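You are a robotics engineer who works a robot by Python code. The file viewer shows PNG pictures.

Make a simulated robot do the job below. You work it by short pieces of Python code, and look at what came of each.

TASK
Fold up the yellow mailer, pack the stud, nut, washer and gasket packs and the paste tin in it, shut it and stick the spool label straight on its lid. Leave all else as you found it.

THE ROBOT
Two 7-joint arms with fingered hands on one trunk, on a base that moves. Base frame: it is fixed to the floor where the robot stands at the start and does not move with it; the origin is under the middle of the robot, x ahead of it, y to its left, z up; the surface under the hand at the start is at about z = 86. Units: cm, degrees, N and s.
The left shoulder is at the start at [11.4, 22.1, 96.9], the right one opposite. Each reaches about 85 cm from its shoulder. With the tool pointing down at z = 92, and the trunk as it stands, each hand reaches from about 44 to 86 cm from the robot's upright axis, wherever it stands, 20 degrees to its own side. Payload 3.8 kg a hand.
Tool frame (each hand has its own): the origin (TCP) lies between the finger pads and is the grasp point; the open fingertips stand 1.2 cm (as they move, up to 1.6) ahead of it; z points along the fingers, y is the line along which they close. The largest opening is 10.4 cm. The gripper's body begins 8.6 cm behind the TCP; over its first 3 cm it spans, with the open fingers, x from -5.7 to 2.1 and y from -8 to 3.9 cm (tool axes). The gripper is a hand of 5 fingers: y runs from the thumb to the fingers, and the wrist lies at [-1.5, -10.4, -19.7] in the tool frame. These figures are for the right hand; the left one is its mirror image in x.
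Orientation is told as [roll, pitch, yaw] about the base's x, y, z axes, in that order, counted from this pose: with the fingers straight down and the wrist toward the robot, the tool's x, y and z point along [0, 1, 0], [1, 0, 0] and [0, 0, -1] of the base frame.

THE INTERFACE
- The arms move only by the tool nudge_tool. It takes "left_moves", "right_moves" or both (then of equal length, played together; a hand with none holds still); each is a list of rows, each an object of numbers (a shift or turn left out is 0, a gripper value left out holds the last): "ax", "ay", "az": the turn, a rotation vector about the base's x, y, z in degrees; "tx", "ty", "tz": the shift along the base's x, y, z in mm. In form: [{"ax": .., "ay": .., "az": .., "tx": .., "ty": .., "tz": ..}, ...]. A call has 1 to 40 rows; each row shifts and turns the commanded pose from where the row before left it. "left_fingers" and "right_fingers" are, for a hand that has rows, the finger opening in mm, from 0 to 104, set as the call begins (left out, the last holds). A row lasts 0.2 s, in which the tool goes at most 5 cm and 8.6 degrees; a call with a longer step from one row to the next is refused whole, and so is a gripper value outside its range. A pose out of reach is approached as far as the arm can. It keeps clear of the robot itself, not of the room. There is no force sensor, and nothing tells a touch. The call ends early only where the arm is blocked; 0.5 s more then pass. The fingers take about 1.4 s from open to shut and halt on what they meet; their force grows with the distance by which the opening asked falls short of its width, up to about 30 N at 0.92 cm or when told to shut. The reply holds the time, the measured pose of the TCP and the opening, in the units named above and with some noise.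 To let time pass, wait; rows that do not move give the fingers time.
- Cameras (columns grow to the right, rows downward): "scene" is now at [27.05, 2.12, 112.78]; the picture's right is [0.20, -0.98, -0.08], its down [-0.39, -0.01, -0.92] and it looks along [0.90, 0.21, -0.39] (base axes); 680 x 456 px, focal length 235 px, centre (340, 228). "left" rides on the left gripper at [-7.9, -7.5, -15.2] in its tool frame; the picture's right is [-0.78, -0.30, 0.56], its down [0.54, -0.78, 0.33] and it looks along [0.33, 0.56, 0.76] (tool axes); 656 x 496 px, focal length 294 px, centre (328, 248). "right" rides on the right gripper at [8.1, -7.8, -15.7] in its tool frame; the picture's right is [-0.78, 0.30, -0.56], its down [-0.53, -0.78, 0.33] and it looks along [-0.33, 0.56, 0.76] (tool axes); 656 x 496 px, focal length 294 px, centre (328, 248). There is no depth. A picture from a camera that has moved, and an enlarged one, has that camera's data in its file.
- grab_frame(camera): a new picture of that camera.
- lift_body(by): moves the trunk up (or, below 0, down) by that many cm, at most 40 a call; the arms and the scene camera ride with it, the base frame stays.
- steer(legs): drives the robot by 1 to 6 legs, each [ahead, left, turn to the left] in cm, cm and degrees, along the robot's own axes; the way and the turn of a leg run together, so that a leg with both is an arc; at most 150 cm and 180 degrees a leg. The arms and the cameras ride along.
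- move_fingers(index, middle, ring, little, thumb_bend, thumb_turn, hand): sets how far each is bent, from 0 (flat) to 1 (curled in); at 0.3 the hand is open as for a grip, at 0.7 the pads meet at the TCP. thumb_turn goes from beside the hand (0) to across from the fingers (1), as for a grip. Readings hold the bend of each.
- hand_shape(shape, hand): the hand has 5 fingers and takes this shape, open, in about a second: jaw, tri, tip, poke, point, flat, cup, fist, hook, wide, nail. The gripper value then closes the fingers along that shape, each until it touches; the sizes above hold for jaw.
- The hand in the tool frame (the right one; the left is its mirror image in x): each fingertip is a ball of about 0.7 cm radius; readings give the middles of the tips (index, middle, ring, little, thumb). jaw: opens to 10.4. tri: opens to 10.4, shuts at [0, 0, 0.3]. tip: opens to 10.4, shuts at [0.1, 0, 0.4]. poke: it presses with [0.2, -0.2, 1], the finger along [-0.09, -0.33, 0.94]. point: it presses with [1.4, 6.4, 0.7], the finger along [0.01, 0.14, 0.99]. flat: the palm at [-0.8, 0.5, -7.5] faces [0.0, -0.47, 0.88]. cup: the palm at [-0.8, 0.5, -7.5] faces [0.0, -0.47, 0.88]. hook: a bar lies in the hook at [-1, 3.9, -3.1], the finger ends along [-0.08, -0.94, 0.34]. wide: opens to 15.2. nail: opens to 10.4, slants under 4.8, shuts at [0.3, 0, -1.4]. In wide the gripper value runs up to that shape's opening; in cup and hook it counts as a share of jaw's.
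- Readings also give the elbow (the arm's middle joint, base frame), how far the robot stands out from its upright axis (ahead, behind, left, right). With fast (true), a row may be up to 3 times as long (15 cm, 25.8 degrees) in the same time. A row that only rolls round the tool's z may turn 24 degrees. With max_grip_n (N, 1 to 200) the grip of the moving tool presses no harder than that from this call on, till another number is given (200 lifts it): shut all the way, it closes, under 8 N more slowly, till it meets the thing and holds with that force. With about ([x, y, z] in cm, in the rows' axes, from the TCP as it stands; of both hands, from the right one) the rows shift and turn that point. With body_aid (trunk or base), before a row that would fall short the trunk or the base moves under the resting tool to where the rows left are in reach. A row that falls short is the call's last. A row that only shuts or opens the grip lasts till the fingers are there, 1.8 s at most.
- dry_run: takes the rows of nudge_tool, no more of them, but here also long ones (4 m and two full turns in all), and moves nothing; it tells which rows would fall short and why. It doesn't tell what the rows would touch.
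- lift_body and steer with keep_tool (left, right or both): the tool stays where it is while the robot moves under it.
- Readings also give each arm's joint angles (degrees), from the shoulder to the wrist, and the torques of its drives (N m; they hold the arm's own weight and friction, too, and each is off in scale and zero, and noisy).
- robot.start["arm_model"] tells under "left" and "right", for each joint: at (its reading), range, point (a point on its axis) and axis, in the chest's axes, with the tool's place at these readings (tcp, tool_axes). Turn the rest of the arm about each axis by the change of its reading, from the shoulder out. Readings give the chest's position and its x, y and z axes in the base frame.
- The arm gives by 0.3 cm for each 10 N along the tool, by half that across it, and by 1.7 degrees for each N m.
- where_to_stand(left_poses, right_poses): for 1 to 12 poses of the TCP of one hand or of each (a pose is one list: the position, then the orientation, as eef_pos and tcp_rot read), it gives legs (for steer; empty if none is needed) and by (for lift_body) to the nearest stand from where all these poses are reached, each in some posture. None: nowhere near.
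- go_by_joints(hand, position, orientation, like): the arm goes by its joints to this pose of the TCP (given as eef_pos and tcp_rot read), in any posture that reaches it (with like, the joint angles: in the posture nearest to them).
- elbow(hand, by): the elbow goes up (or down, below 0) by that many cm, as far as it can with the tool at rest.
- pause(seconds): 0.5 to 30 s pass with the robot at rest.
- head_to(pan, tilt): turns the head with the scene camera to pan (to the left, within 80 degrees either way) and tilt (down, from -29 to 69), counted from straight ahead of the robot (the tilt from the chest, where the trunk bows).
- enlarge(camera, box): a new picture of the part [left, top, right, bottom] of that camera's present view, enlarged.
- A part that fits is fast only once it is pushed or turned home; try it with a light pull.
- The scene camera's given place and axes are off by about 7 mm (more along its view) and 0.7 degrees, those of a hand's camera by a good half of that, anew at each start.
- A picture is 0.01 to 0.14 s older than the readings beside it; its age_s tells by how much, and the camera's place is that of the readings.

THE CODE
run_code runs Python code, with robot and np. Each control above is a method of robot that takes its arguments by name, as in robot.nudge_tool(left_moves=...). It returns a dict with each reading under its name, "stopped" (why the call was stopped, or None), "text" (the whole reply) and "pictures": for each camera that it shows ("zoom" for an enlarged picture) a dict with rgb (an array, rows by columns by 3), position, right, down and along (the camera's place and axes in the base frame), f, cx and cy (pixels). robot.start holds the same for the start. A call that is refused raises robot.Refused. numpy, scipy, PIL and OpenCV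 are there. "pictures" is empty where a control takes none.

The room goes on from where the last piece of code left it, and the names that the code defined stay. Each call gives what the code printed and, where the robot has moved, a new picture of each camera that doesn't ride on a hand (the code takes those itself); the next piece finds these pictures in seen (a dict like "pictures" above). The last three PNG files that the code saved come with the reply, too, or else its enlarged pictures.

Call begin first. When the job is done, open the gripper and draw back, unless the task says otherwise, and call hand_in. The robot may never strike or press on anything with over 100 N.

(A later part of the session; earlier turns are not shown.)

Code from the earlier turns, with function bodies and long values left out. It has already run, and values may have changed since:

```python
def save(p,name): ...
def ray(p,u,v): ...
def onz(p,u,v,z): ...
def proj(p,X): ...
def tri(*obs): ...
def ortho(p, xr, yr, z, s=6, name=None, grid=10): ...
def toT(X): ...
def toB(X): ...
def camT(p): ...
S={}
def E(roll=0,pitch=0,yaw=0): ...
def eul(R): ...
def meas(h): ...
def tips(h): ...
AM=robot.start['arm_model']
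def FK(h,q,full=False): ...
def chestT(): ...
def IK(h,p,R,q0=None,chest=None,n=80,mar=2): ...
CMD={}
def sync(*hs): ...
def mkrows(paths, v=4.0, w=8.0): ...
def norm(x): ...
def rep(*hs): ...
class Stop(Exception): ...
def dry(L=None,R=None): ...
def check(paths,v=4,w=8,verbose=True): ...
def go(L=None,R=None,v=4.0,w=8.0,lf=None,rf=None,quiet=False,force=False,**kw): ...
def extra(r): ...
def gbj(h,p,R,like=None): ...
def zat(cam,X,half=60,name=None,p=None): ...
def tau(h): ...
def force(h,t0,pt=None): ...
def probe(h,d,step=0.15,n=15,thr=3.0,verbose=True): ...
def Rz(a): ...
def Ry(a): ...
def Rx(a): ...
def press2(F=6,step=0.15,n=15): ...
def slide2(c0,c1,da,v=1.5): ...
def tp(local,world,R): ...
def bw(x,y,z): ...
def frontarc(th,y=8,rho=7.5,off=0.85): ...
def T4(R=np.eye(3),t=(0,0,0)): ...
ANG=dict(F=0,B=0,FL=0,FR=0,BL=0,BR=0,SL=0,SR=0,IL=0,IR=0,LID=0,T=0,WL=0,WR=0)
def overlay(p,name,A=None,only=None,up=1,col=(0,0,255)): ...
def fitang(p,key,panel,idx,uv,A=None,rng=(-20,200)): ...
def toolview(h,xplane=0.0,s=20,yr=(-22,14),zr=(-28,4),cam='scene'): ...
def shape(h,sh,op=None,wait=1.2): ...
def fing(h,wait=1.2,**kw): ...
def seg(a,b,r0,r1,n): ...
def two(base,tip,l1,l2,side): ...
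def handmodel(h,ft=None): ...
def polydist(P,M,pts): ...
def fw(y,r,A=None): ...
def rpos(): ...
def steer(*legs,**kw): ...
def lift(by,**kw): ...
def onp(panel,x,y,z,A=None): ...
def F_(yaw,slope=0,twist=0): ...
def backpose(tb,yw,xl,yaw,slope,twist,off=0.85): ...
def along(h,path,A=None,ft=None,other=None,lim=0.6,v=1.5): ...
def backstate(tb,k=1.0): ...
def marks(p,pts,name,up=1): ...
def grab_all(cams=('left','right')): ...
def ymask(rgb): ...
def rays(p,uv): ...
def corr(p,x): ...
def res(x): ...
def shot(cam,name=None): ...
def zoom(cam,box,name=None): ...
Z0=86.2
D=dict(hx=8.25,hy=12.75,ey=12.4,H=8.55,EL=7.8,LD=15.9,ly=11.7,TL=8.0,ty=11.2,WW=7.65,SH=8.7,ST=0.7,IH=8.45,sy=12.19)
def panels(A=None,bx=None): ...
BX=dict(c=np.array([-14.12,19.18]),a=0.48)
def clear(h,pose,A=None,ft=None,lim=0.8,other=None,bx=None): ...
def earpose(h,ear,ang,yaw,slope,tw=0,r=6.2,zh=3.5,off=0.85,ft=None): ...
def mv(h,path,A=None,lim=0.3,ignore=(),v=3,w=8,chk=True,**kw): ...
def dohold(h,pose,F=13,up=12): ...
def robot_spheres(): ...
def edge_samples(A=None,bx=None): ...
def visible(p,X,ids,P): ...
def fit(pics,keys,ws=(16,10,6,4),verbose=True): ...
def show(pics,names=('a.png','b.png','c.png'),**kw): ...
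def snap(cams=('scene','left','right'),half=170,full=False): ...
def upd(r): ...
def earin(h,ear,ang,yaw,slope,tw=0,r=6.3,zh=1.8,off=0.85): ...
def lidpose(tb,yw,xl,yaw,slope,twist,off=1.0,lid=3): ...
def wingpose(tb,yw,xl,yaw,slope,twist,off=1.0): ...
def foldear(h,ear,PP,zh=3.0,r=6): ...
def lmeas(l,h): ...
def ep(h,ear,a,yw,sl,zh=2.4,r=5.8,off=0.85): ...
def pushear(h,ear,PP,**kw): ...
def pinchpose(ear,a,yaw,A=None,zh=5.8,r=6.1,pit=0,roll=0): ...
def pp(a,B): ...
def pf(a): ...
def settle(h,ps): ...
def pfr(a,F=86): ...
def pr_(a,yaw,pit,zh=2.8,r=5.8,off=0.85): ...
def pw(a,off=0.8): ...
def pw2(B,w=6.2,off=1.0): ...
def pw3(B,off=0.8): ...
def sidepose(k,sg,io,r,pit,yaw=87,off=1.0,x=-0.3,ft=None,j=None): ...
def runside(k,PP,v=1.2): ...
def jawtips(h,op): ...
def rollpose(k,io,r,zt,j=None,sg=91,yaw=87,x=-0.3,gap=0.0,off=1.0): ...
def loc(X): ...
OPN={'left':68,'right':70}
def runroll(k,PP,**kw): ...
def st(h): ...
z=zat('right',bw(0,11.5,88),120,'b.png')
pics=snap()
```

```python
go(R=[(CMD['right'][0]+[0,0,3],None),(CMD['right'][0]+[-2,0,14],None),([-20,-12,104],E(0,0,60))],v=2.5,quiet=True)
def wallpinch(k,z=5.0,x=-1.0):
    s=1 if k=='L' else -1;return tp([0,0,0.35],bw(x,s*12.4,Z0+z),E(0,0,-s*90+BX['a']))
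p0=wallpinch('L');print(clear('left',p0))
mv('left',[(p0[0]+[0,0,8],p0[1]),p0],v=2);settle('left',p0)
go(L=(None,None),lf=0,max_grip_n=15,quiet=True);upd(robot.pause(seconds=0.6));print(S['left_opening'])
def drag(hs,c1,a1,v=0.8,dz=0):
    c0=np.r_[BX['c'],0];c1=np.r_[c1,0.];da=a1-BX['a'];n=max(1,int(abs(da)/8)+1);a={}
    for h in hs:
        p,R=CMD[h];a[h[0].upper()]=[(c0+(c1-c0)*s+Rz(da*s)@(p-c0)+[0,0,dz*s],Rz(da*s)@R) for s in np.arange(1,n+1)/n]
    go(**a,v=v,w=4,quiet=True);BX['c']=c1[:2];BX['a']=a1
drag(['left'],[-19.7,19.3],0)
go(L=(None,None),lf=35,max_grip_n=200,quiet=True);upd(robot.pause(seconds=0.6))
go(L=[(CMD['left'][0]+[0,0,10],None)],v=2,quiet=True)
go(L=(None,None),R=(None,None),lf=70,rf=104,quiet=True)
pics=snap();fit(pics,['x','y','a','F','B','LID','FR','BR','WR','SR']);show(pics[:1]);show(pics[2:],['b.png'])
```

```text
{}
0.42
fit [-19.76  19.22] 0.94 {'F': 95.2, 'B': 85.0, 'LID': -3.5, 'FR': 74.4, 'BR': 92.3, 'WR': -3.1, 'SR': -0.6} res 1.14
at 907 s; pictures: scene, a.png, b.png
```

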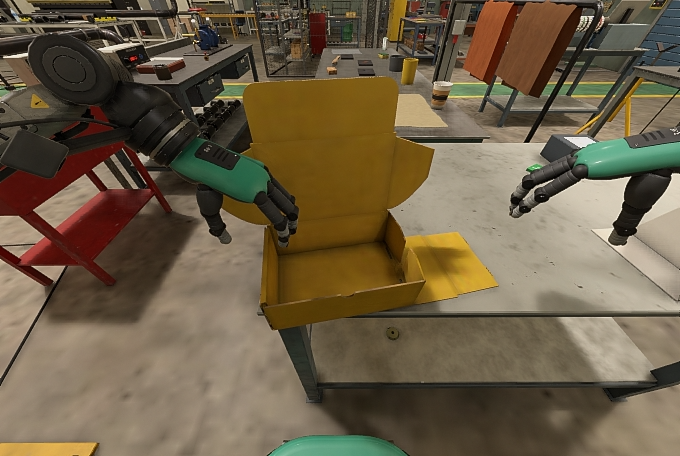

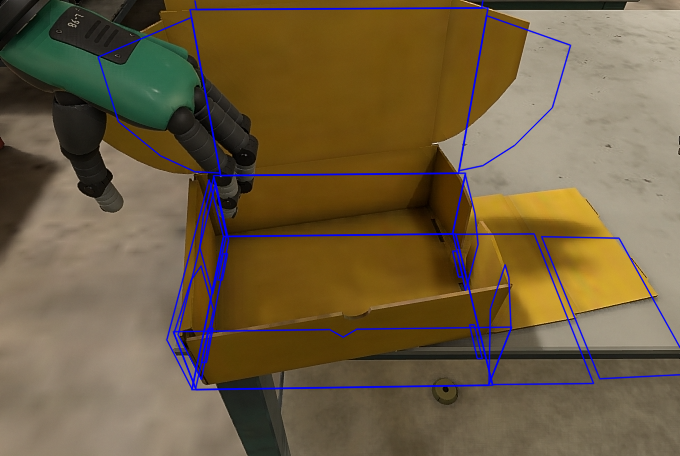

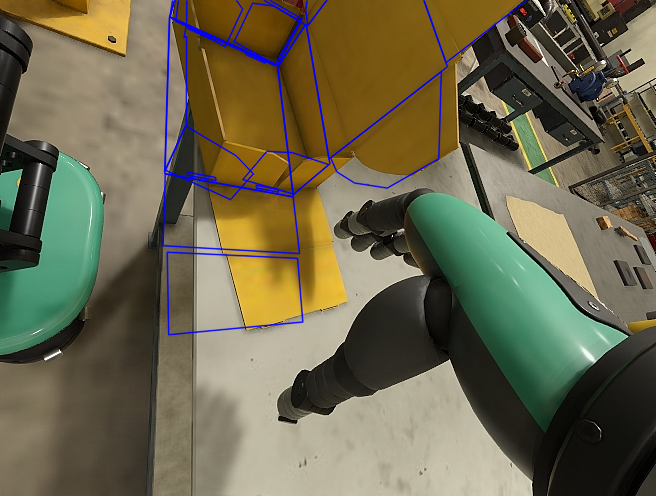

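```python
ANG.update(F=88.5,B=85.5,LID=0.5,FR=83,BR=84,WR=3,SR=0.5)
A_=loc(onz(pics[0],656,297,86.3));B_=onz(pics[0],656,297,86.3);C_=onz(pics[0],575,189,86.3);print(B_,C_)
a=np.degrees(np.arctan2(*(C_-B_)[[1,0]]));BX['a']=a;BX['c']=((B_+C_)/2+Rz(a)@[0,30.6,0])[:2];print(BX)
pics=snap();fit(pics,['x','y','a']);fit(pics,['x','y','a','F','B','LID','FR','BR']);show(pics[:1]);show(pics[2:],['b.png'])
```

```text
[-19.32 -11.63  86.3 ] [-4.5  -8.98 86.3 ]
{'c': array([-17.29,  19.82]), 'a': np.float64(10.131195832423057)}
fit [-17.51  19.65] 11.0 {} res 0.51
fit [-17.49  19.66] 10.97 {'F': 88.0, 'B': 85.0, 'LID': 0.8, 'FR': 82.6, 'BR': 83.8} res 0.54
at 907 s; pictures: a.png, b.png
```

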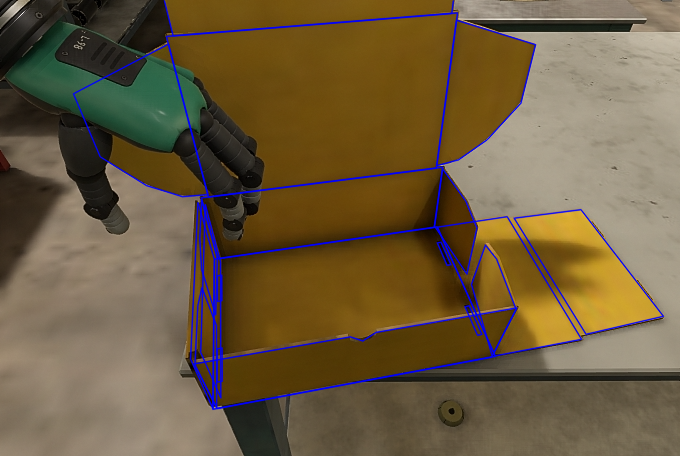

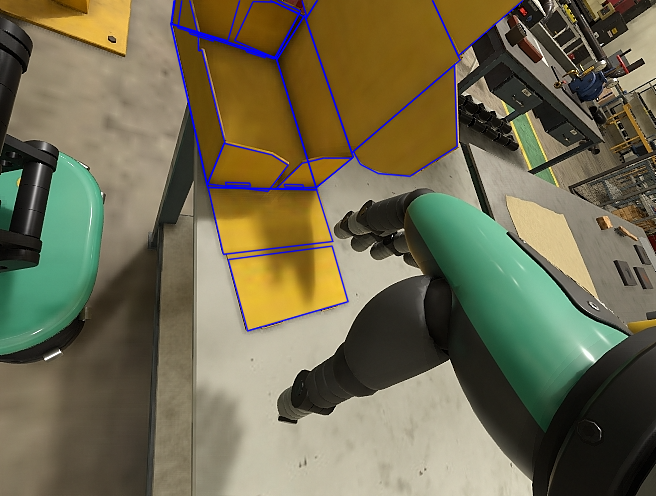

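```python
JAWR=np.array(S['right_fingertips'])
go(L=(None,None),lf=35,quiet=True);upd(robot.pause(seconds=0.6))
p0=wallpinch('L');mv('left',[(p0[0]+[0,0,8],p0[1]),p0],v=2)
go(L=(None,None),lf=0,max_grip_n=8,quiet=True)
Rr=E(0,10,BX['a']+40);pr0=tp(JAWR[0],bw(9.0,-25,86.9),Rr);print(clear('right',pr0))
mv('right',[(pr0[0]+[0,0,8],Rr),(pr0[0]+[0,0,0.6],Rr)],ignore=('table',),lim=0.1)
probe('right',[0,0,-1],0.15,10,3,verbose=False);print(tips('right')[:,2])
drag(['left','right'],[-17.6,19.3],-10)
go(R=(CMD['right'][0]+[1,0,8],None),v=2,quiet=True)
go(L=(None,None),lf=35,max_grip_n=200,quiet=True);upd(robot.pause(seconds=0.6))
go(L=[(CMD['left'][0]+[0,0,10],None)],v=2,quiet=True)
go(L=(None,None),lf=70,quiet=True)
BX['a']=-8.5;pics=snap();fit(pics,['x','y','a'],ws=(25,16,10,6));fit(pics,['x','y','a','F','B','LID','FR','BR','WR','SR']);show(pics[:1]);show(pics[2:],['b.png'])
```

```text
{'table:midT': 0.1, 'table:idxT': 0.2, 'IR:idxT': 0.5, 'table:ringT': 0.5}
[86.84 86.85 87.17 89.09 88.93]
fit [-16.95  19.54] -7.12 {} res 0.55
fit [-16.95  19.54] -7.13 {'F': 88.4, 'B': 85.5, 'LID': 0.6, 'FR': 82.4, 'BR': 84.3, 'WR': 1.0, 'SR': 0.6} res 0.51
at 927 s; pictures: scene, a.png, b.png
```

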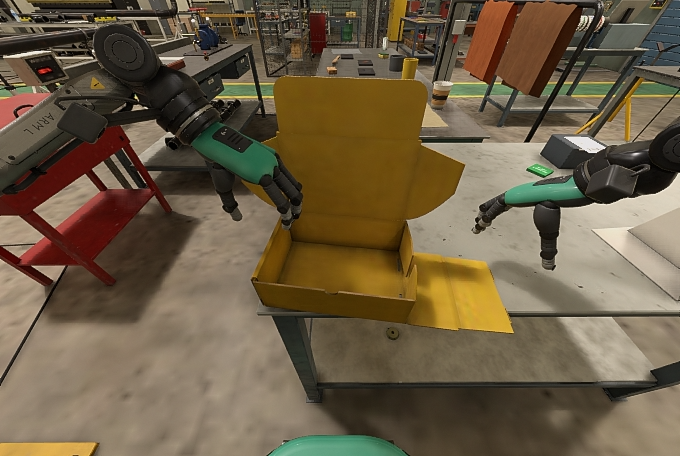

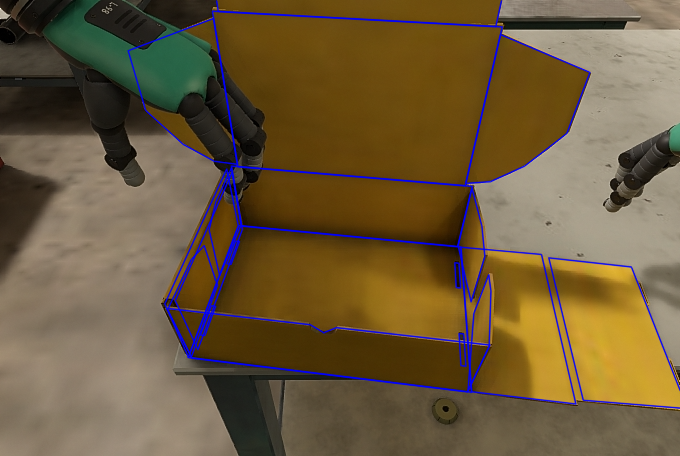

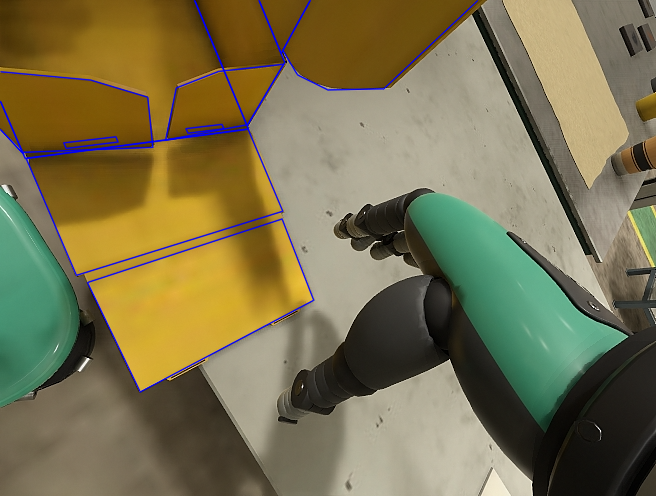

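```python
holdL=tp([0,0,0.4],bw(-0.5,4.0,87.0),E(0,0,-78+BX['a']));print(clear('left',holdL))
mv('left',[(holdL[0]+[-1,0,15],holdL[1]),(holdL[0]+[0,0,0.8],holdL[1])],ignore=('base','table'),lim=0.2)
print(probe('left',[0,0,-1],0.25,12,16,verbose=False),tips('left')[[0,1,4]])
def sp2(sg,io,x,r,pit,yaw,off,fi=0):
    A={'SR':sg,'IR':io};return tp(JAWR[fi],onp('IR',x,-r,-off,A),E(0,pit,yaw+BX['a'])),A
PR=[(0,0,-10,4.5,-58,30,2.3),(0,0,-6.2,4.5,-58,30,2.3),(8,4,-6.0,4.5,-58,32,1.7),(25,10,-5.5,4.5,-55,42,1.4),(45,12,-5,5,-45,60,1.1),(60,12,-3.5,5,-34,78,1.0)]
for pl_ in PR:
    ps,A=sp2(*pl_);print(pl_[:2],ps[0],clear('right',ps,A,other=CMD['left'],lim=0.6))
a0=sp2(*PR[0])[0]
full=[(a0[0]+[0,-2,14],E(0,-30,35)),a0]+[sp2(*p)[0] for p in PR[1:]]
print(along('right',full[:3],other=CMD['left']));dry(R=full)
```

```text
{'base:midT': -0.1, 'base:idxT': 0.0, 'base:thT': 0.1, 'base:ringT': 0.3, 'table:midT': 0.3, 'table:idxT': 0.3, 'table:thT': 0.4, 'table:ringT': 0.6}
True [[-17.26  19.47  87.11]
 [-15.46  19.61  87.2 ]
 [-17.29  27.92  87.28]]
(0, 0) [-33.1   -7.49  79.07] {}
(0, 0) [-29.33  -7.96  79.07] {'table:ringT': -0.3, 'IR:mid': 0.0, 'table:midT': -0.0, 'IR:ring': 0.4, 'table:ring': 0.6}
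(8, 4) [-29.09  -8.25  81.98] {'IR:mid': -0.0, 'table:midT': 0.2, 'table:ringT': 0.2, 'IR:idx': 0.4}
(25, 10) [-28.28  -7.85  87.02] {}
(45, 12) [-26.98  -6.49  92.55] {'IR:idxT': 0.3}
(60, 12) [-24.03  -4.73  95.79] {'IR:idxT': 0.2, 'IR:midT': 0.4}
(25, {'IR:ringT': (-0.2, 19), 'IR:midT': (0.3, 19), 'table:ringT': (-0.3, 24), 'table:midT': (-0.0, 24), 'IR:mid': (0.2, 24), 'table:ring': (0.6, 24)})
right hand would fall short: row 1, 2, 3, 4, 5 (row 1: joint 4 at its end (1 is at the shoulder); short by 7.9 cm and 19.0 degrees; another posture of the arm reaches the last pose; with body_aid the robot looks for a place from which the rows are in reach)
right fingertips at the last pose, as now bent (base frame): [[41.4, 66.8, 98.7], [43.1, 66.5, 98.7], [44.6, 65.9, 99.0], [45.9, 64.3, 100.5], [39.7, 57.2, 92.3]]
at 934 s; pictures: scene
```

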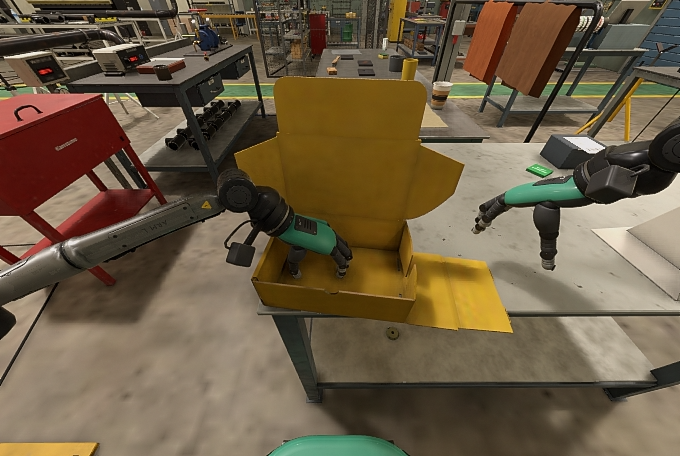

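```python
go(R=([-14,-14,100],E(0,-10,50)),quiet=True)
steer([-12,0,0],keep_tool='left');sync('right');rep();print(tips('left')[[0,1,4],2])
PR=[(0,0,-11,4.0,-58,20,2.3),(0,0,-6.6,4.0,-58,20,2.3),(8,4,-6.4,4.0,-58,24,1.7),(25,10,-5.3,4.5,-55,42,1.4),(45,12,-4.5,5,-45,60,1.1),(60,12,-3.0,5,-34,78,1.0)]
for pl_ in PR:
    ps,A=sp2(*pl_);print(pl_[:2],clear('right',ps,A,other=CMD['left'],lim=0.6))
a0=sp2(*PR[0])[0]
app=[(a0[0]+[0,-5,12],E(0,-45,30)),a0,sp2(*PR[1])[0]]
mv('right',app[:2],v=2.5);settle('right',a0);mv('right',app[2],v=1.2,lim=-0.15)
shot('right','a.png')
for pl_ in PR[2:4]:
    ps,A=sp2(*pl_);go(R=ps,v=1,w=5,quiet=True)
ANG.update(A);pics=snap();fit(pics,['x','y','a','SR','IR']);show(pics[:1],['b.png']);show(pics[2:],['c.png'])
```

```text
None [] (array([-71.84,  19.8 ]), 0.2)
left p [-17.01  23.75  87.4 ] eul [  0.  -0. -85.] err [-0.06  0.18  0.95] [-0.4 -0.3  0.1] open 6.69 q [ 73.  31. -65.  80. -88.  70. 135.]
right p [-26.01 -13.94  99.77] eul [  0. -10.  50.] err [0. 0. 0.] [0. 0. 0.] open 10.34 q [ 88.  95. -74. 110. 122. -56. -42.]
[87.01 87.06 87.1 ]
(0, 0) {}
(0, 0) {'IR:mid': 0.3, 'IR:lit': 0.4, 'table:midT': 0.6, 'table:ringT': 0.6}
(8, 4) {'IR:mid': 0.2, 'IR:idx': 0.5, 'table:midT': 0.5, 'table:ringT': 0.5}
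(25, 10) {}
(45, 12) {'IR:idxT': 0.3}
(60, 12) {'IR:idxT': 0.2, 'IR:midT': 0.4}
DRY: right hand would fall short: row 7, 8, 9, 10, 11 (row 7: joint 3, 5 at its end (1 is at the shoulder); short by 0.9 cm and 1.0 degrees; another posture of the arm reaches the last pose; with body_aid the robot looks for a place from which the rows are in reach)
right fingertips at the last pose, as now bent (base frame): [[33.7, 60.9, 83.9], [34.3, 59.3, 83.9], [34.5, 57.7, 84.1], [33.4, 55.6, 85.0], [27.9, 58.4, 74.0]]
Traceback (most recent call last):
  File "code111", line 9, in <module>
    mv('right',app[:2],v=2.5);settle('right',a0);mv('right',app[2],v=1.2,lim=-0.15)
    ~~^^^^^^^^^^^^^^^^^^^^^^^
  File "code61", line 9, in mv
    return go(**{h[0].upper():path},v=v,w=w,**kw)
  File "code13", line 27, in go
    print('DRY:',d['text']);raise Stop()
                            ^^^^^^^^^^^^
Stop
at 938 s; pictures: scene
```

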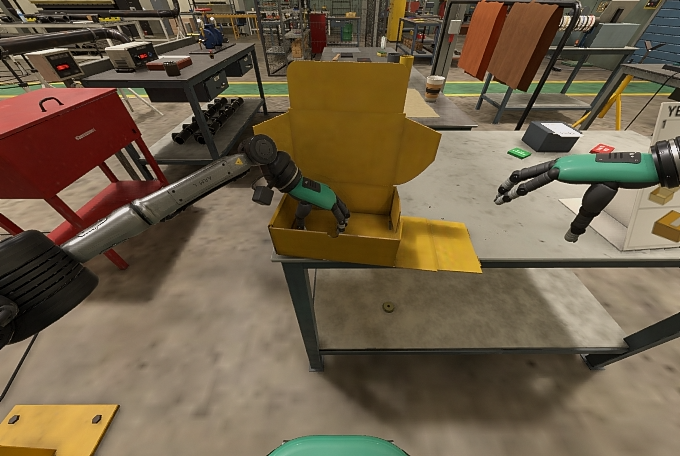

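```python
def track(h,path,q0):
    q=np.array(q0,float);rg=np.array(AM[h]['range']);mm=1e9;qs=[];cur=path[0];sv=CMD[h];CMD[h]=path[0]
    rows,poses=mkrows({h:path},2,5);CMD[h]=sv
    for p,R in poses[h]:
        q2,e=IK(h,p,R,q,n=30)
        if e>0.3 or abs(q2-q).max()>35 and qs: return -1,qs
        q=q2;qs.append(q);mm=min(mm,np.minimum(q-rg[:,0],rg[:,1]-q).min())
    return mm,qs
def postures(h,path,n=40,seed=0):
    rs=np.random.RandomState(seed);rg=np.array(AM[h]['range']);out=[]
    for i in range(n):
        q0=np.r_[rs.uniform(0,110),rs.uniform(10,80),rs.uniform(-90,10),rs.uniform(40,130),rs.uniform(-150,150),rs.uniform(-100,100),rs.uniform(-150,150)]
        q,e=IK(h,*path[0],q0)
        if e>0.1: continue
        m,qs=track(h,path,q)
        if m>0: out.append((round(m),q.round(0),qs[-1].round(0)))
    return sorted(out,key=lambda t:-t[0])
PSR=[(65,15,5,-30,87,1),(85,15,5,-20,87,1),(90,45,5,-15,87,1),(90,70,5,-12,87,1)]
start=(a0[0]+[-1,-5,10],E(0,-45,28))
path=[start,a0]+[sp2(*p)[0] for p in PR[1:]]+[sidepose('R',sg,io,r,pit,yw,off)[0] for sg,io,r,pit,yw,off in PSR]+[rollpose('R',*p)[0] for p in[(86,5,7.2),(120,5.2,6.3),(180,5.8,3)]]
for o in postures('right',path)[:8]: print(o)
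```

```text
(12, array([-45.,  25.,  39., 132., 119., -37., -76.]), array([ 62.,  41., -48.,  94.,  85., -80., -40.]))
(12, array([-45.,  26.,  39., 132., -60.,  36., 103.]), array([ 62.,  41., -48.,  94., -94.,  80., 140.]))
(12, array([ 26., 115., -76., 132.,  75.,  49.,  -4.]), array([ 76.,  48., -68.,  94., -83.,  69., 140.]))
(12, array([-43.,  24.,  39., 132., -63.,  38., 105.]), array([ 61.,  41., -47.,  94., -95.,  81., 140.]))
(12, array([ 40., 115., -87., 132.,  70.,  44.,  -2.]), array([ 85.,  49., -80.,  94., -77.,  64., 139.]))
(12, array([ 35., 115., -83., 132.,  72.,  46.,  -3.]), array([ 82.,  49., -75.,  94., -79.,  66., 139.]))
(11, array([-39.,  18.,  39., 132., 110., -44., -71.]), array([ 59.,  39., -43.,  94.,  82., -83., -40.]))
(11, array([-52.,  33.,  39., 133., -48.,  29.,  94.]), array([ 65.,  43., -53.,  94., -92.,  77., 140.]))
at 938 s; pictures: none, as the robot has not moved
```

```python
print(toT(S['right_elbow']))
r=upd(robot.elbow(hand='right',by=-25));print(extra(r),toT(S['right_elbow']));sync('right');rep('right')
app=[start,a0,sp2(*PR[1])[0]]
dry(R=path[:8])
print(along('right',app,other=CMD['left']))
```

```text
[-66.07 -31.79 114.89]
[('right hand out of reach, approached as far as the arm can', 'row 1')] [-65.27 -31.45 111.71]
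right p [-26.   -13.94  99.72] eul [  0. -10.  50.] err [0. 0. 0.] [0. 0. 0.] open 10.34 q [ 151.   97. -133.  110.  116.  -62.  -38.]
right hand would fall short: row 2, 3, 4, 5, 6, 7, 8 (row 2: joint 2, 3 at its end (1 is at the shoulder); short by 9.1 cm and 16.0 degrees; another posture of the arm reaches the last pose; with body_aid the robot looks for a place from which the rows are in reach)
right fingertips at the last pose, as now bent (base frame): [[42.9, 68.2, 99.6], [44.6, 68.2, 99.6], [46.2, 67.8, 100.0], [47.7, 66.6, 101.5], [42.7, 58.0, 93.9]]
(21, {'IR:mid': (0.5, 20), 'IR:lit': (0.6, 20), 'table:midT': (0.6, 20), 'table:ringT': (0.6, 20)})
at 941 s; pictures: scene
```

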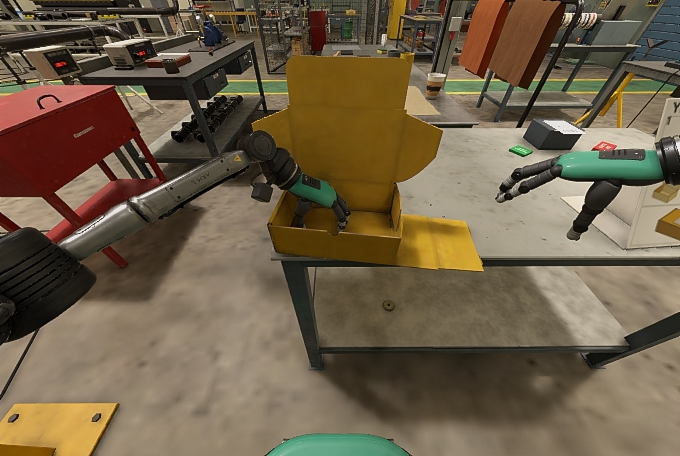

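```python
print(chestT()[0]);rep('left')
r=upd(robot.elbow(hand='right',by=3.2));sync('right');rep('right')
mv('right',([-14,-12,102],E(0,-15,30)),quiet=False)
r=upd(robot.elbow(hand='right',by=-22));print(extra(r),toT(S['right_elbow']));sync('right');rep('right')
dry(R=path[:8]);print(chestT()[0]);rep('left')
```

```text
[-70.4   19.84 114.41]
left p [-16.96  23.76  87.39] eul [  0.  -0. -85.] err [-0.01  0.18  0.94] [-0.4 -0.3  0.1] open 6.85 q [ 74.  31. -65.  81. -88.  70. 136.]
right p [-26.01 -13.93 100.01] eul [ -0. -10.  50.] err [0. 0. 0.] [0. 0. 0.] open 10.34 q [ 120.   94. -106.  110.  119.  -57.  -41.]
right p [-14.18 -11.91 101.73] eul [ -0. -15.  30.] err [-0.18  0.09 -0.27] [ 0.1 -0.2  0.1] open 10.34 q [ 116.   78. -104.  100.  104.  -41.  -13.]
[('right hand out of reach, approached as far as the arm can', 'row 1')] [-51.87 -20.47  96.86]
right p [-14.22 -11.93 101.72] eul [  0. -15.  30.] err [0. 0. 0.] [0. 0. 0.] open 10.34 q [ 41.  38.   5. 100.  62. -85. -19.]
every row is in reach
right fingertips at the last pose, as now bent (base frame): [[43.1, 68.1, 99.6], [44.8, 68.1, 99.6], [46.4, 67.8, 99.9], [47.9, 66.5, 101.5], [42.9, 57.9, 93.9]]
[-70.69  19.9  114.94]
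left p [-16.93  23.75  87.54] eul [  0.  -0. -85.] err [0.02 0.18 1.09] [-0.4 -0.3  0.3] open 6.88 q [ 73.  31. -65.  80. -88.  69. 135.]
at 948 s; pictures: scene
```

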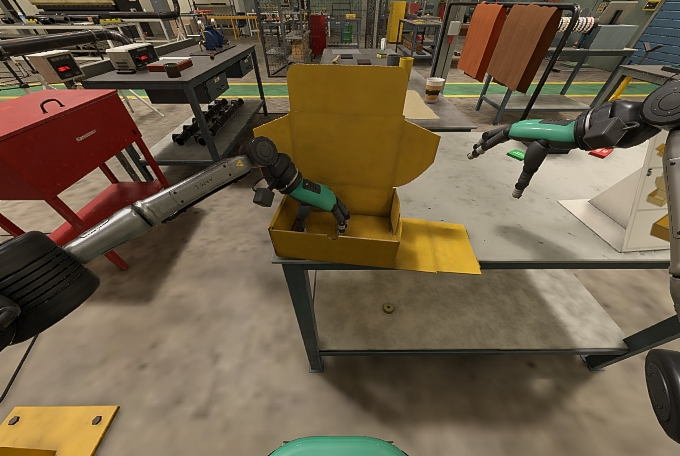

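```python
mv('right',app[:2],v=2.5);settle('right',a0);mv('right',app[2],v=1.2,lim=-0.15)
shot('right','a.png')
for pl_ in PR[2:4]:
    ps,A=sp2(*pl_);go(R=ps,v=1,w=5,quiet=True)
ANG.update(A);pics=snap();fit(pics,['x','y','a','SR','IR']);show(pics[:1],['b.png']);show(pics[2:],['c.png'])
```

```text
fit [-17.17  19.53] -6.81 {'SR': 21.4, 'IR': 16.6} res 0.95
at 956 s; pictures: scene, a.png, b.png, c.png
```

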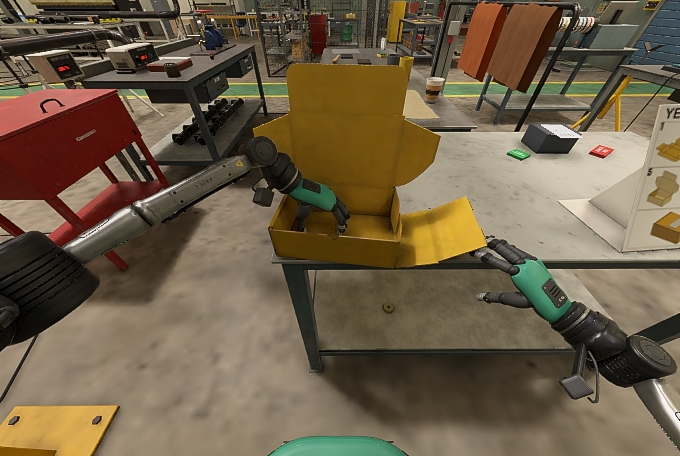

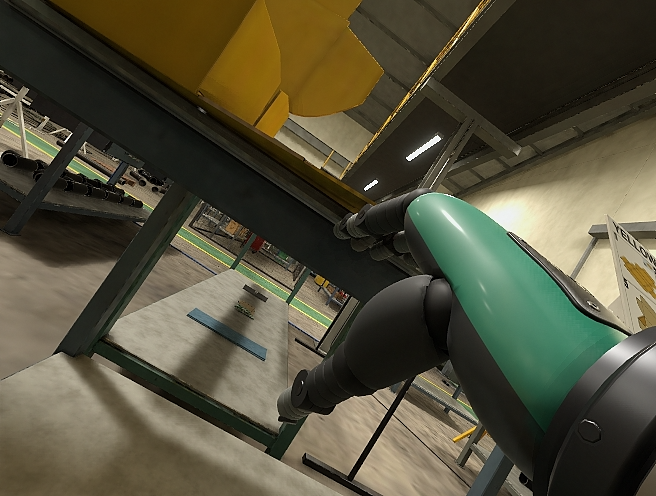

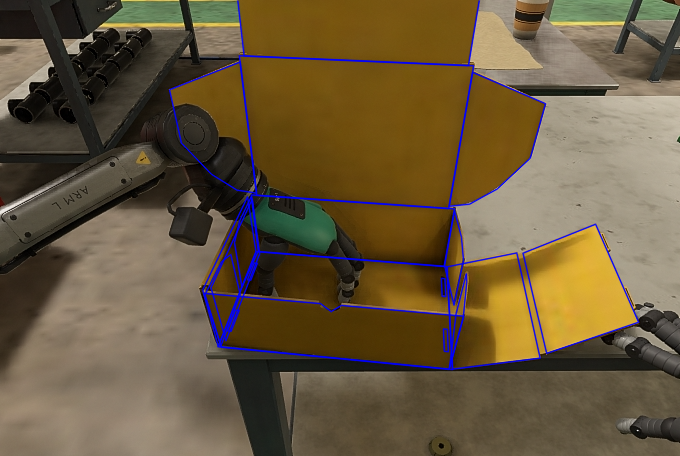

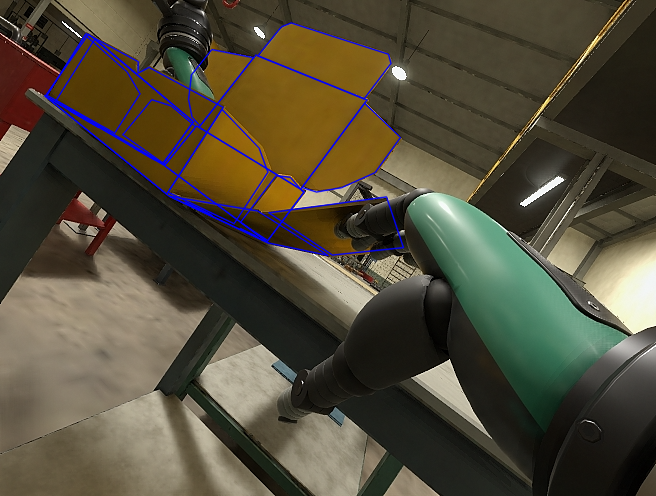

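```python
for pl_ in PR[4:]:
    ps,A=sp2(*pl_);go(R=ps,v=1,w=5,quiet=True)
runside('R',PSR[:1]);pics=snap();fit(pics,['x','y','a','SR','IR','B','F','FR','BR']);show(pics[:1],['a.png'])
runside('R',PSR[1:3]);ANG.update(FR=89,BR=89);pics=snap();fit(pics,['x','y','a','SR','IR','B','F','FR','BR']);show(pics[:2],['b.png','c.png'])
```

```text
fit [-17.05  19.51] -6.81 {'SR': 64.4, 'IR': 13.7, 'B': 85.5, 'F': 87.8, 'FR': 87.2, 'BR': 86.3} res 0.52
fit [-17.13  19.54] -6.87 {'SR': 89.4, 'IR': 40.1, 'B': 85.7, 'F': 89.7, 'FR': 87.4, 'BR': 91.5} res 0.63
at 964 s; pictures: scene, a.png, b.png, c.png
```

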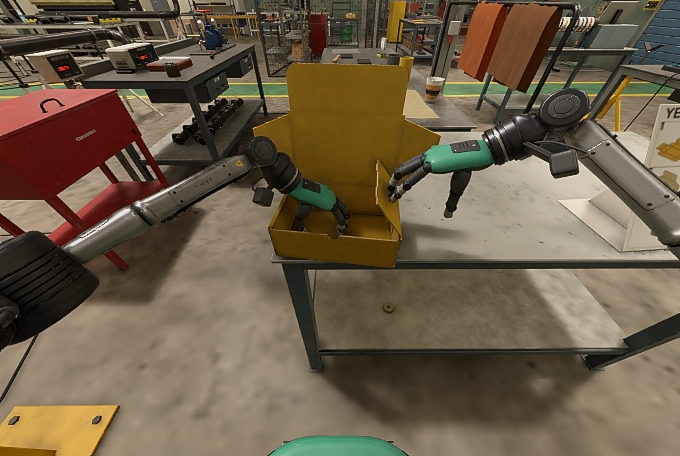

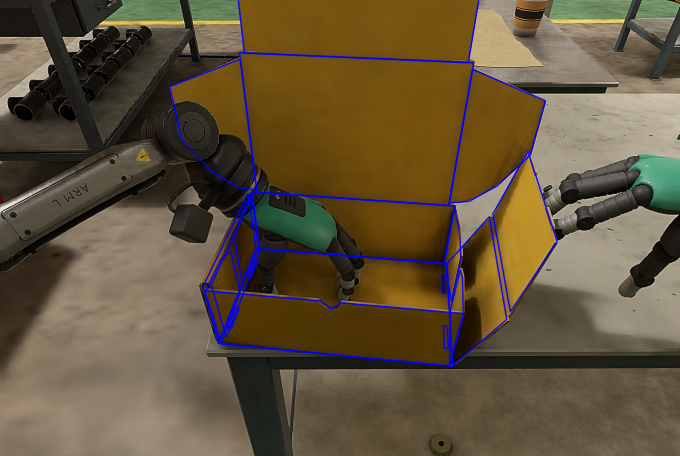

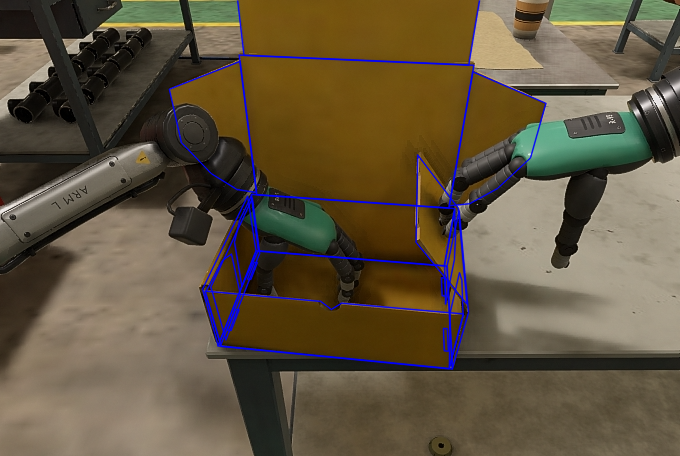

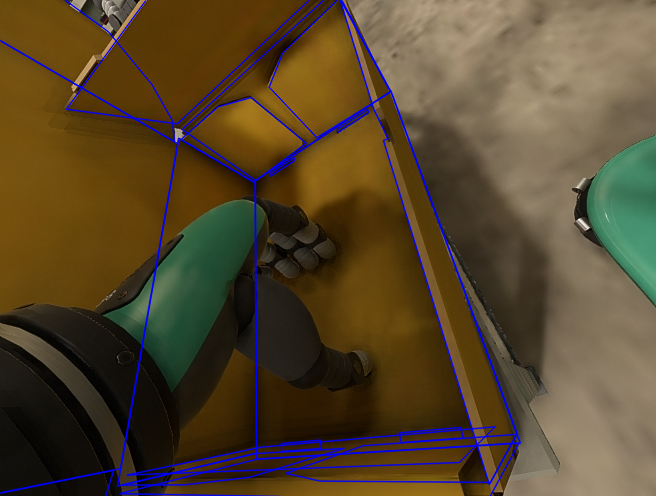

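```python
runside('R',PSR[3:4])
go(R=(None,None),max_grip_n=12,quiet=True)
for op,io,pit in[(92,72,-15),(80,75,-19),(68,78,-23)]:
    ps,A=sidepose('R',91,io,5,pit,ft=jawtips('right',op));go(R=ps,rf=op,v=1,quiet=True)
    print(op,S['right_opening'],np.array(S['right_fingertips'])[:,1],loc(tips('right')[[1,4]]).ravel())
OPN['right']=68
runroll('R',[(86,5,7.2),(102,5,7)])
pics=snap();fit(pics,['x','y','a','SR','IR']);show(pics[:1],['c.png'])
runroll('R',[(120,5.2,6.3),(132,5.3,5.7),(143,5.4,5.2)],j=88)
ANG['IR']=138;pics=snap();fit(pics,['x','y','a','SR','IR']);show(pics[:2])
```

```text
92 9.53 [ 4.37  5.23  5.43  5.35 -4.06] [ -0.59  -8.03  11.72  -2.15 -16.84   8.99]
80 9.1 [ 3.79  4.87  4.76  4.91 -3.48] [ -0.58  -7.75  11.52  -2.11 -15.48   8.55]
68 8.07 [ 3.89  4.54  4.57  4.55 -3.15] [ -0.58  -7.17  11.41  -1.96 -14.15   8.32]
86 58 5.66 [ 3.58  3.56  3.7   3.75 -3.66] [ -0.47  -7.41  10.49  -2.03 -13.85   7.39]
102 55 5.7 [ 3.58  3.66  3.7   3.75 -3.66] [ -0.46  -6.91   9.06  -2.04 -13.92   7.2 ]
fit [-17.12  19.53] -6.87 {'SR': 92.3, 'IR': 97.4} res 0.53
120 53 5.37 [ 3.42  3.42  3.43  3.6  -3.38] [ -0.56  -6.94   7.03  -2.04 -13.66   6.59]
132 49 4.84 [ 3.04  3.22  3.19  3.39 -3.3 ] [ -0.67  -7.38   5.88  -2.05 -13.83   5.81]
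143 43 3.99 [ 2.68  2.91  2.65  2.6  -2.51] [ -0.59  -8.05   5.01  -2.03 -13.39   5.32]
fit [-17.14  19.62] -6.95 {'SR': 92.0, 'IR': 140.9} res 0.54
at 973 s; pictures: scene, c.png, a.png, b.png
```

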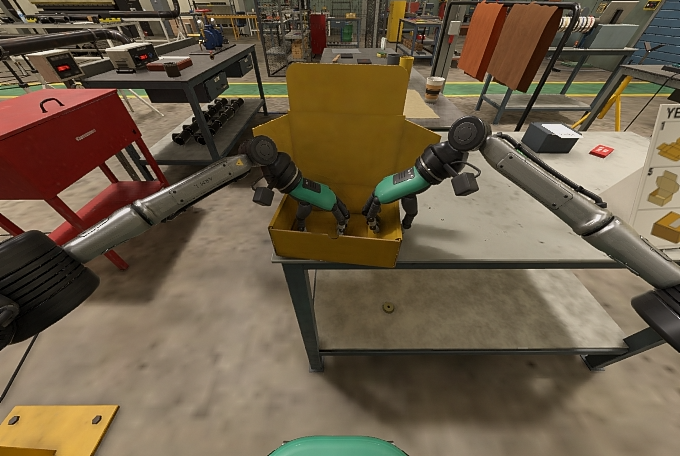

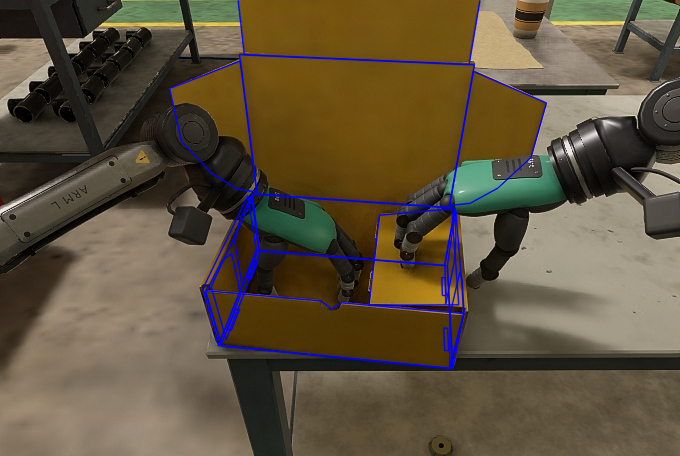

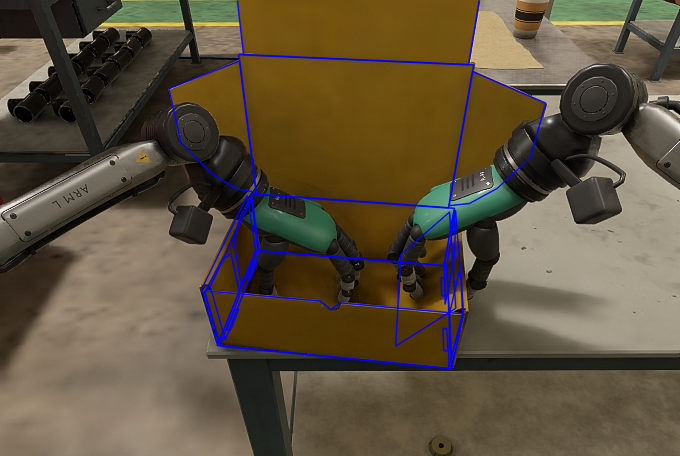

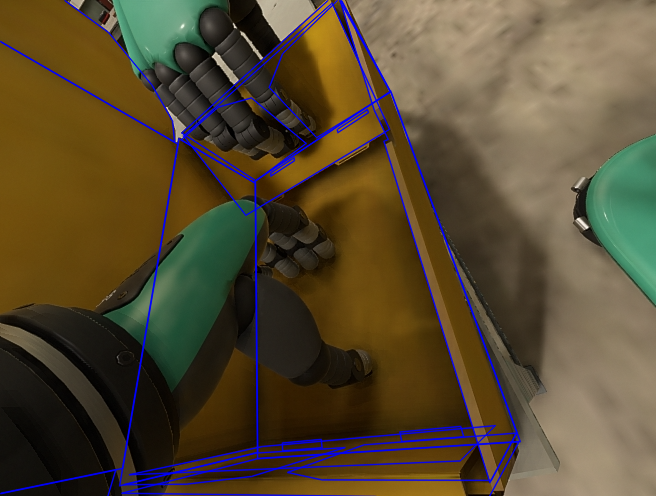

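```python
runroll('R',[(155,5.6,4.4),(166,5.7,3.7),(174,5.6,3.5)],j=90)
ps=rollpose('R',180,5.5,3.4,j=90)[0]
go(R=ps,rf=4,max_grip_n=20,v=0.4,quiet=True);upd(robot.pause(seconds=0.8));st('right')
zat('left',bw(0,-11.5,86.8),85,'a.png')
go(R=(None,None),rf=0,max_grip_n=30,quiet=True);upd(robot.pause(seconds=1.0));st('right')
zat('left',bw(0,-11.5,86.8),85,'b.png');zat('scene',bw(-2,-12,91),45,'c.png');
```

```text
155 35 3.26 [ 2.05  2.34  2.45  2.3  -2.11] [ -0.57  -9.06   4.33  -1.97 -13.41   4.86]
166 26 2.73 [ 1.86  1.98  2.31  1.9  -1.71] [ -0.43  -9.86   3.86  -1.74 -13.46   4.29]
174 18 2.5 [ 1.85  2.1   2.2   1.74 -1.56] [ -0.59  -9.84   3.57  -1.91 -13.4    4.13]
2.42 [ 1.85  2.16  2.01  1.74 -1.36] [[-2.12, -10.24, 3.72], [-0.48, -10.01, 3.84], [1.17, -10.22, 4.11], [-1.74, -13.45, 4.17]] [-0.2   0.17  0.66]
2.1 [ 1.76  1.83  1.93  1.74 -1.26] [[-2.22, -10.27, 3.87], [-0.6, -10.28, 3.89], [1.1, -10.23, 4.14], [-1.88, -13.29, 4.28]] [-0.29  0.24  0.73]
at 979 s; pictures: scene, a.png, b.png, c.png
```

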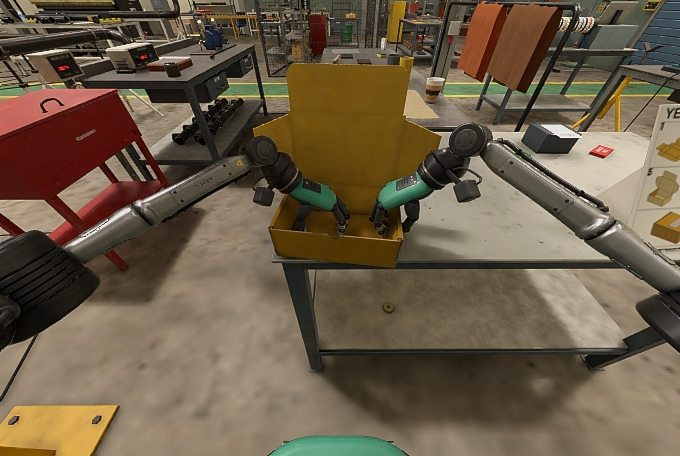

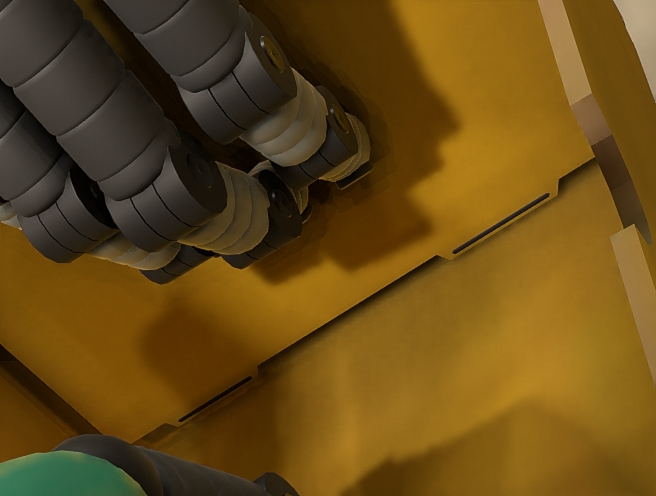

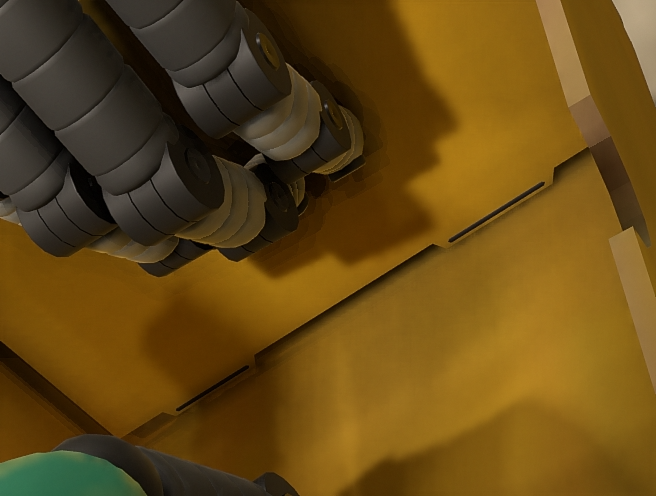

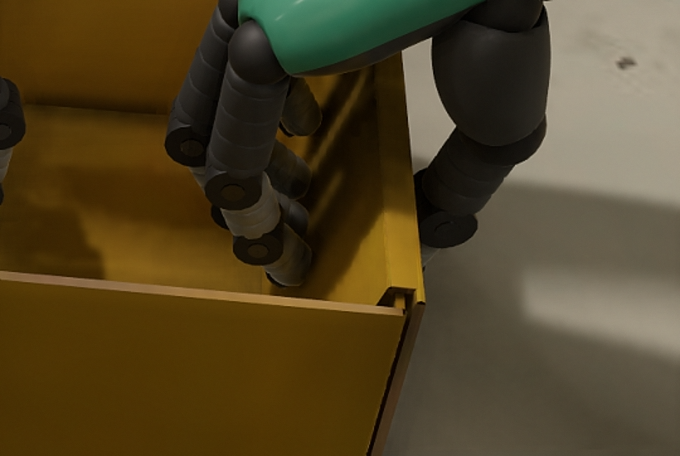

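```python
for i in range(4):
    go(R=(CMD['right'][0]+[0,0,0.35],None),quiet=True);upd(robot.pause(seconds=0.6));st('right')
    if abs(loc(tips('right')[1])[1])>11.0: break
zat('left',bw(0,-11.5,86.8),85,'b.png');zat('scene',bw(-2,-12,91),45,'c.png');
```

```text
1.24 [ 1.07  1.22  1.44  1.26 -0.84] [[-2.07, -11.32, 3.85], [-0.62, -11.24, 3.92], [0.88, -11.07, 4.25], [-1.67, -13.23, 4.23]] [-0.38 -0.1   0.3 ]
at 982 s; pictures: scene, b.png, c.png
```

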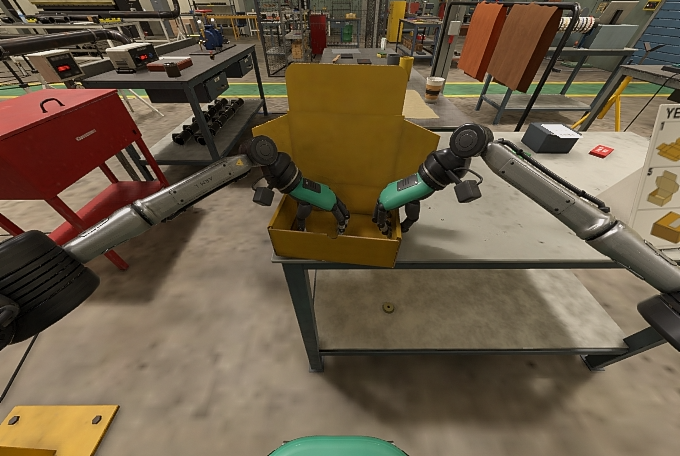

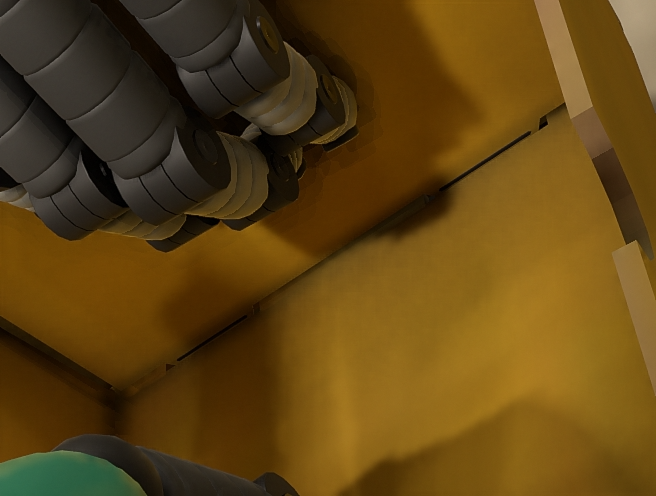

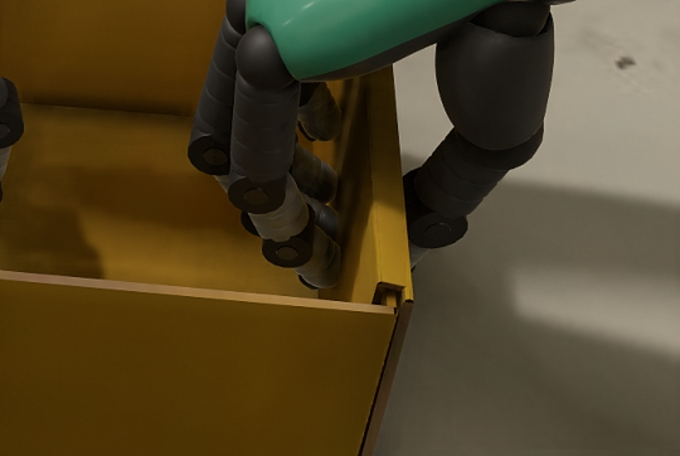

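```python
import inspect
for h in ['left','right']:
    print(h, meas(h))
print(BX, ANG, D)
print(S.keys())
```

```text
left (array([-17.04,  23.8 ,  87.55]), array([[ 1.  ,  0.09,  0.01],
       [ 0.09, -1.  , -0.  ],
       [ 0.01,  0.01, -1.  ]]))
right (array([-20.46,   7.56,  90.47]), array([[-0.99,  0.17, -0.01],
       [ 0.17,  0.98, -0.09],
       [-0.  , -0.09, -1.  ]]))
{'c': array([-17.14,  19.62]), 'a': np.float64(-6.949322697372641)} {'F': 89.7, 'B': 85.7, 'FL': 90, 'FR': 87.4, 'BL': 90, 'BR': 91.5, 'SL': 90.7, 'SR': 91, 'IL': 180, 'IR': 174, 'LID': 0.6, 'T': -1.0, 'WL': 11.7, 'WR': 1.0, 'JL': 90, 'JR': 90} {'hx': 8.25, 'hy': 12.75, 'ey': 12.4, 'H': 8.55, 'EL': 7.8, 'LD': 15.9, 'ly': 11.7, 'TL': 8.0, 'ty': 11.2, 'WW': 7.65, 'SH': 8.7, 'ST': 0.7, 'IH': 8.45, 'sy': 12.19}
dict_keys(['stopped', 't', 'left_eef_pos', 'left_tcp_rot', 'left_opening', 'left_shape', 'left_bend', 'left_fingertips', 'left_joint angles', 'left_joint torques', 'left_elbow', 'right_eef_pos', 'right_tcp_rot', 'right_opening', 'right_shape', 'right_bend', 'right_fingertips', 'right_joint angles', 'right_joint torques', 'right_elbow', 'trunk travel left (down, up)', 'robot x, y, heading', 'stands out', 'chest position', 'chest axes', 'head pan, tilt', 'left hand out of reach, approached as far as the arm can', "left joints allow a turn about the tool's z of", "right joints allow a turn about the tool's z of", 'right hand out of reach, approached as far as the arm can'])
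at 982 s; pictures: none, as the robot has not moved
```

```python
sync('left','right')
p,R=meas('right')
go(R=(p+[0,0,0.1],R),rf=35,max_grip_n=200,force=True)
upd(robot.pause(seconds=1.0))
go(R=(p+[0,0,9],R),v=3)
ANG.update(SR=90,IR=180,FR=90,BR=90,JR=90)
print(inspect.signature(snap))
snap(['scene','left','right'])
```

```text
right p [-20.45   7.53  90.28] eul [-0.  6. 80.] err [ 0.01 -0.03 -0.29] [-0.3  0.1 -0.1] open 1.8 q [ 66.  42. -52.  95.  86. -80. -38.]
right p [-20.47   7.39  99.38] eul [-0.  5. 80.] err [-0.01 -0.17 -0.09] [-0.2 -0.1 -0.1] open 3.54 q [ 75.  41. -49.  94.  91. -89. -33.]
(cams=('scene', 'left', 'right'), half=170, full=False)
at 985 s; pictures: scene, 1400_zoom.png
```

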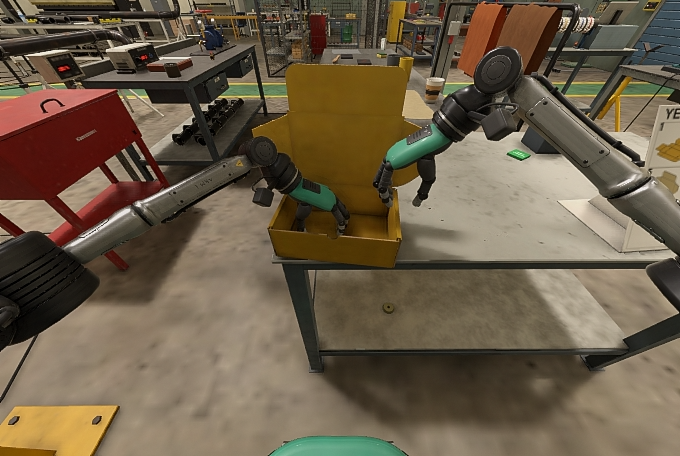

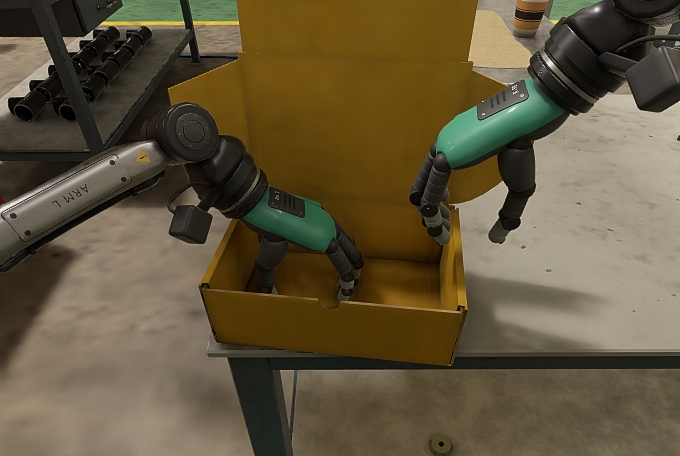

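```python
p,R=meas('left')
go(L=(p+[0,0,1.0],R),v=1,force=True)
print(dry(L=(p+[0,0,14],R)) if False else '')
go(L=(p+[0,0,14],R),v=3)
pics=[shot(c) for c in ['scene','left','right']]
import PIL.Image as I
for c,q in zip(['scene','left','right'],pics):
    if c!='scene': I.fromarray(q['rgb']).save(f'{c}.png')
zat('scene',bw(0,0,4),90,'z.png')
```

```text
left p [-17.03  23.87  87.99] eul [  0.  -0. -85.] err [ 0.07 -0.02 -0.38] [-0.   0.1 -0. ] open 6.83 q [ 74.  31. -64.  81. -88.  70. 135.]

left p [-17.06  23.9  101.15] eul [ -0.  -0. -85.] err [ 0.04  0.01 -0.22] [-0.   0.4 -0. ] open 6.97 q [ 85.  30. -60.  81. -82.  81. 142.]
at 987 s; pictures: scene, left.png, right.png, z.png
```

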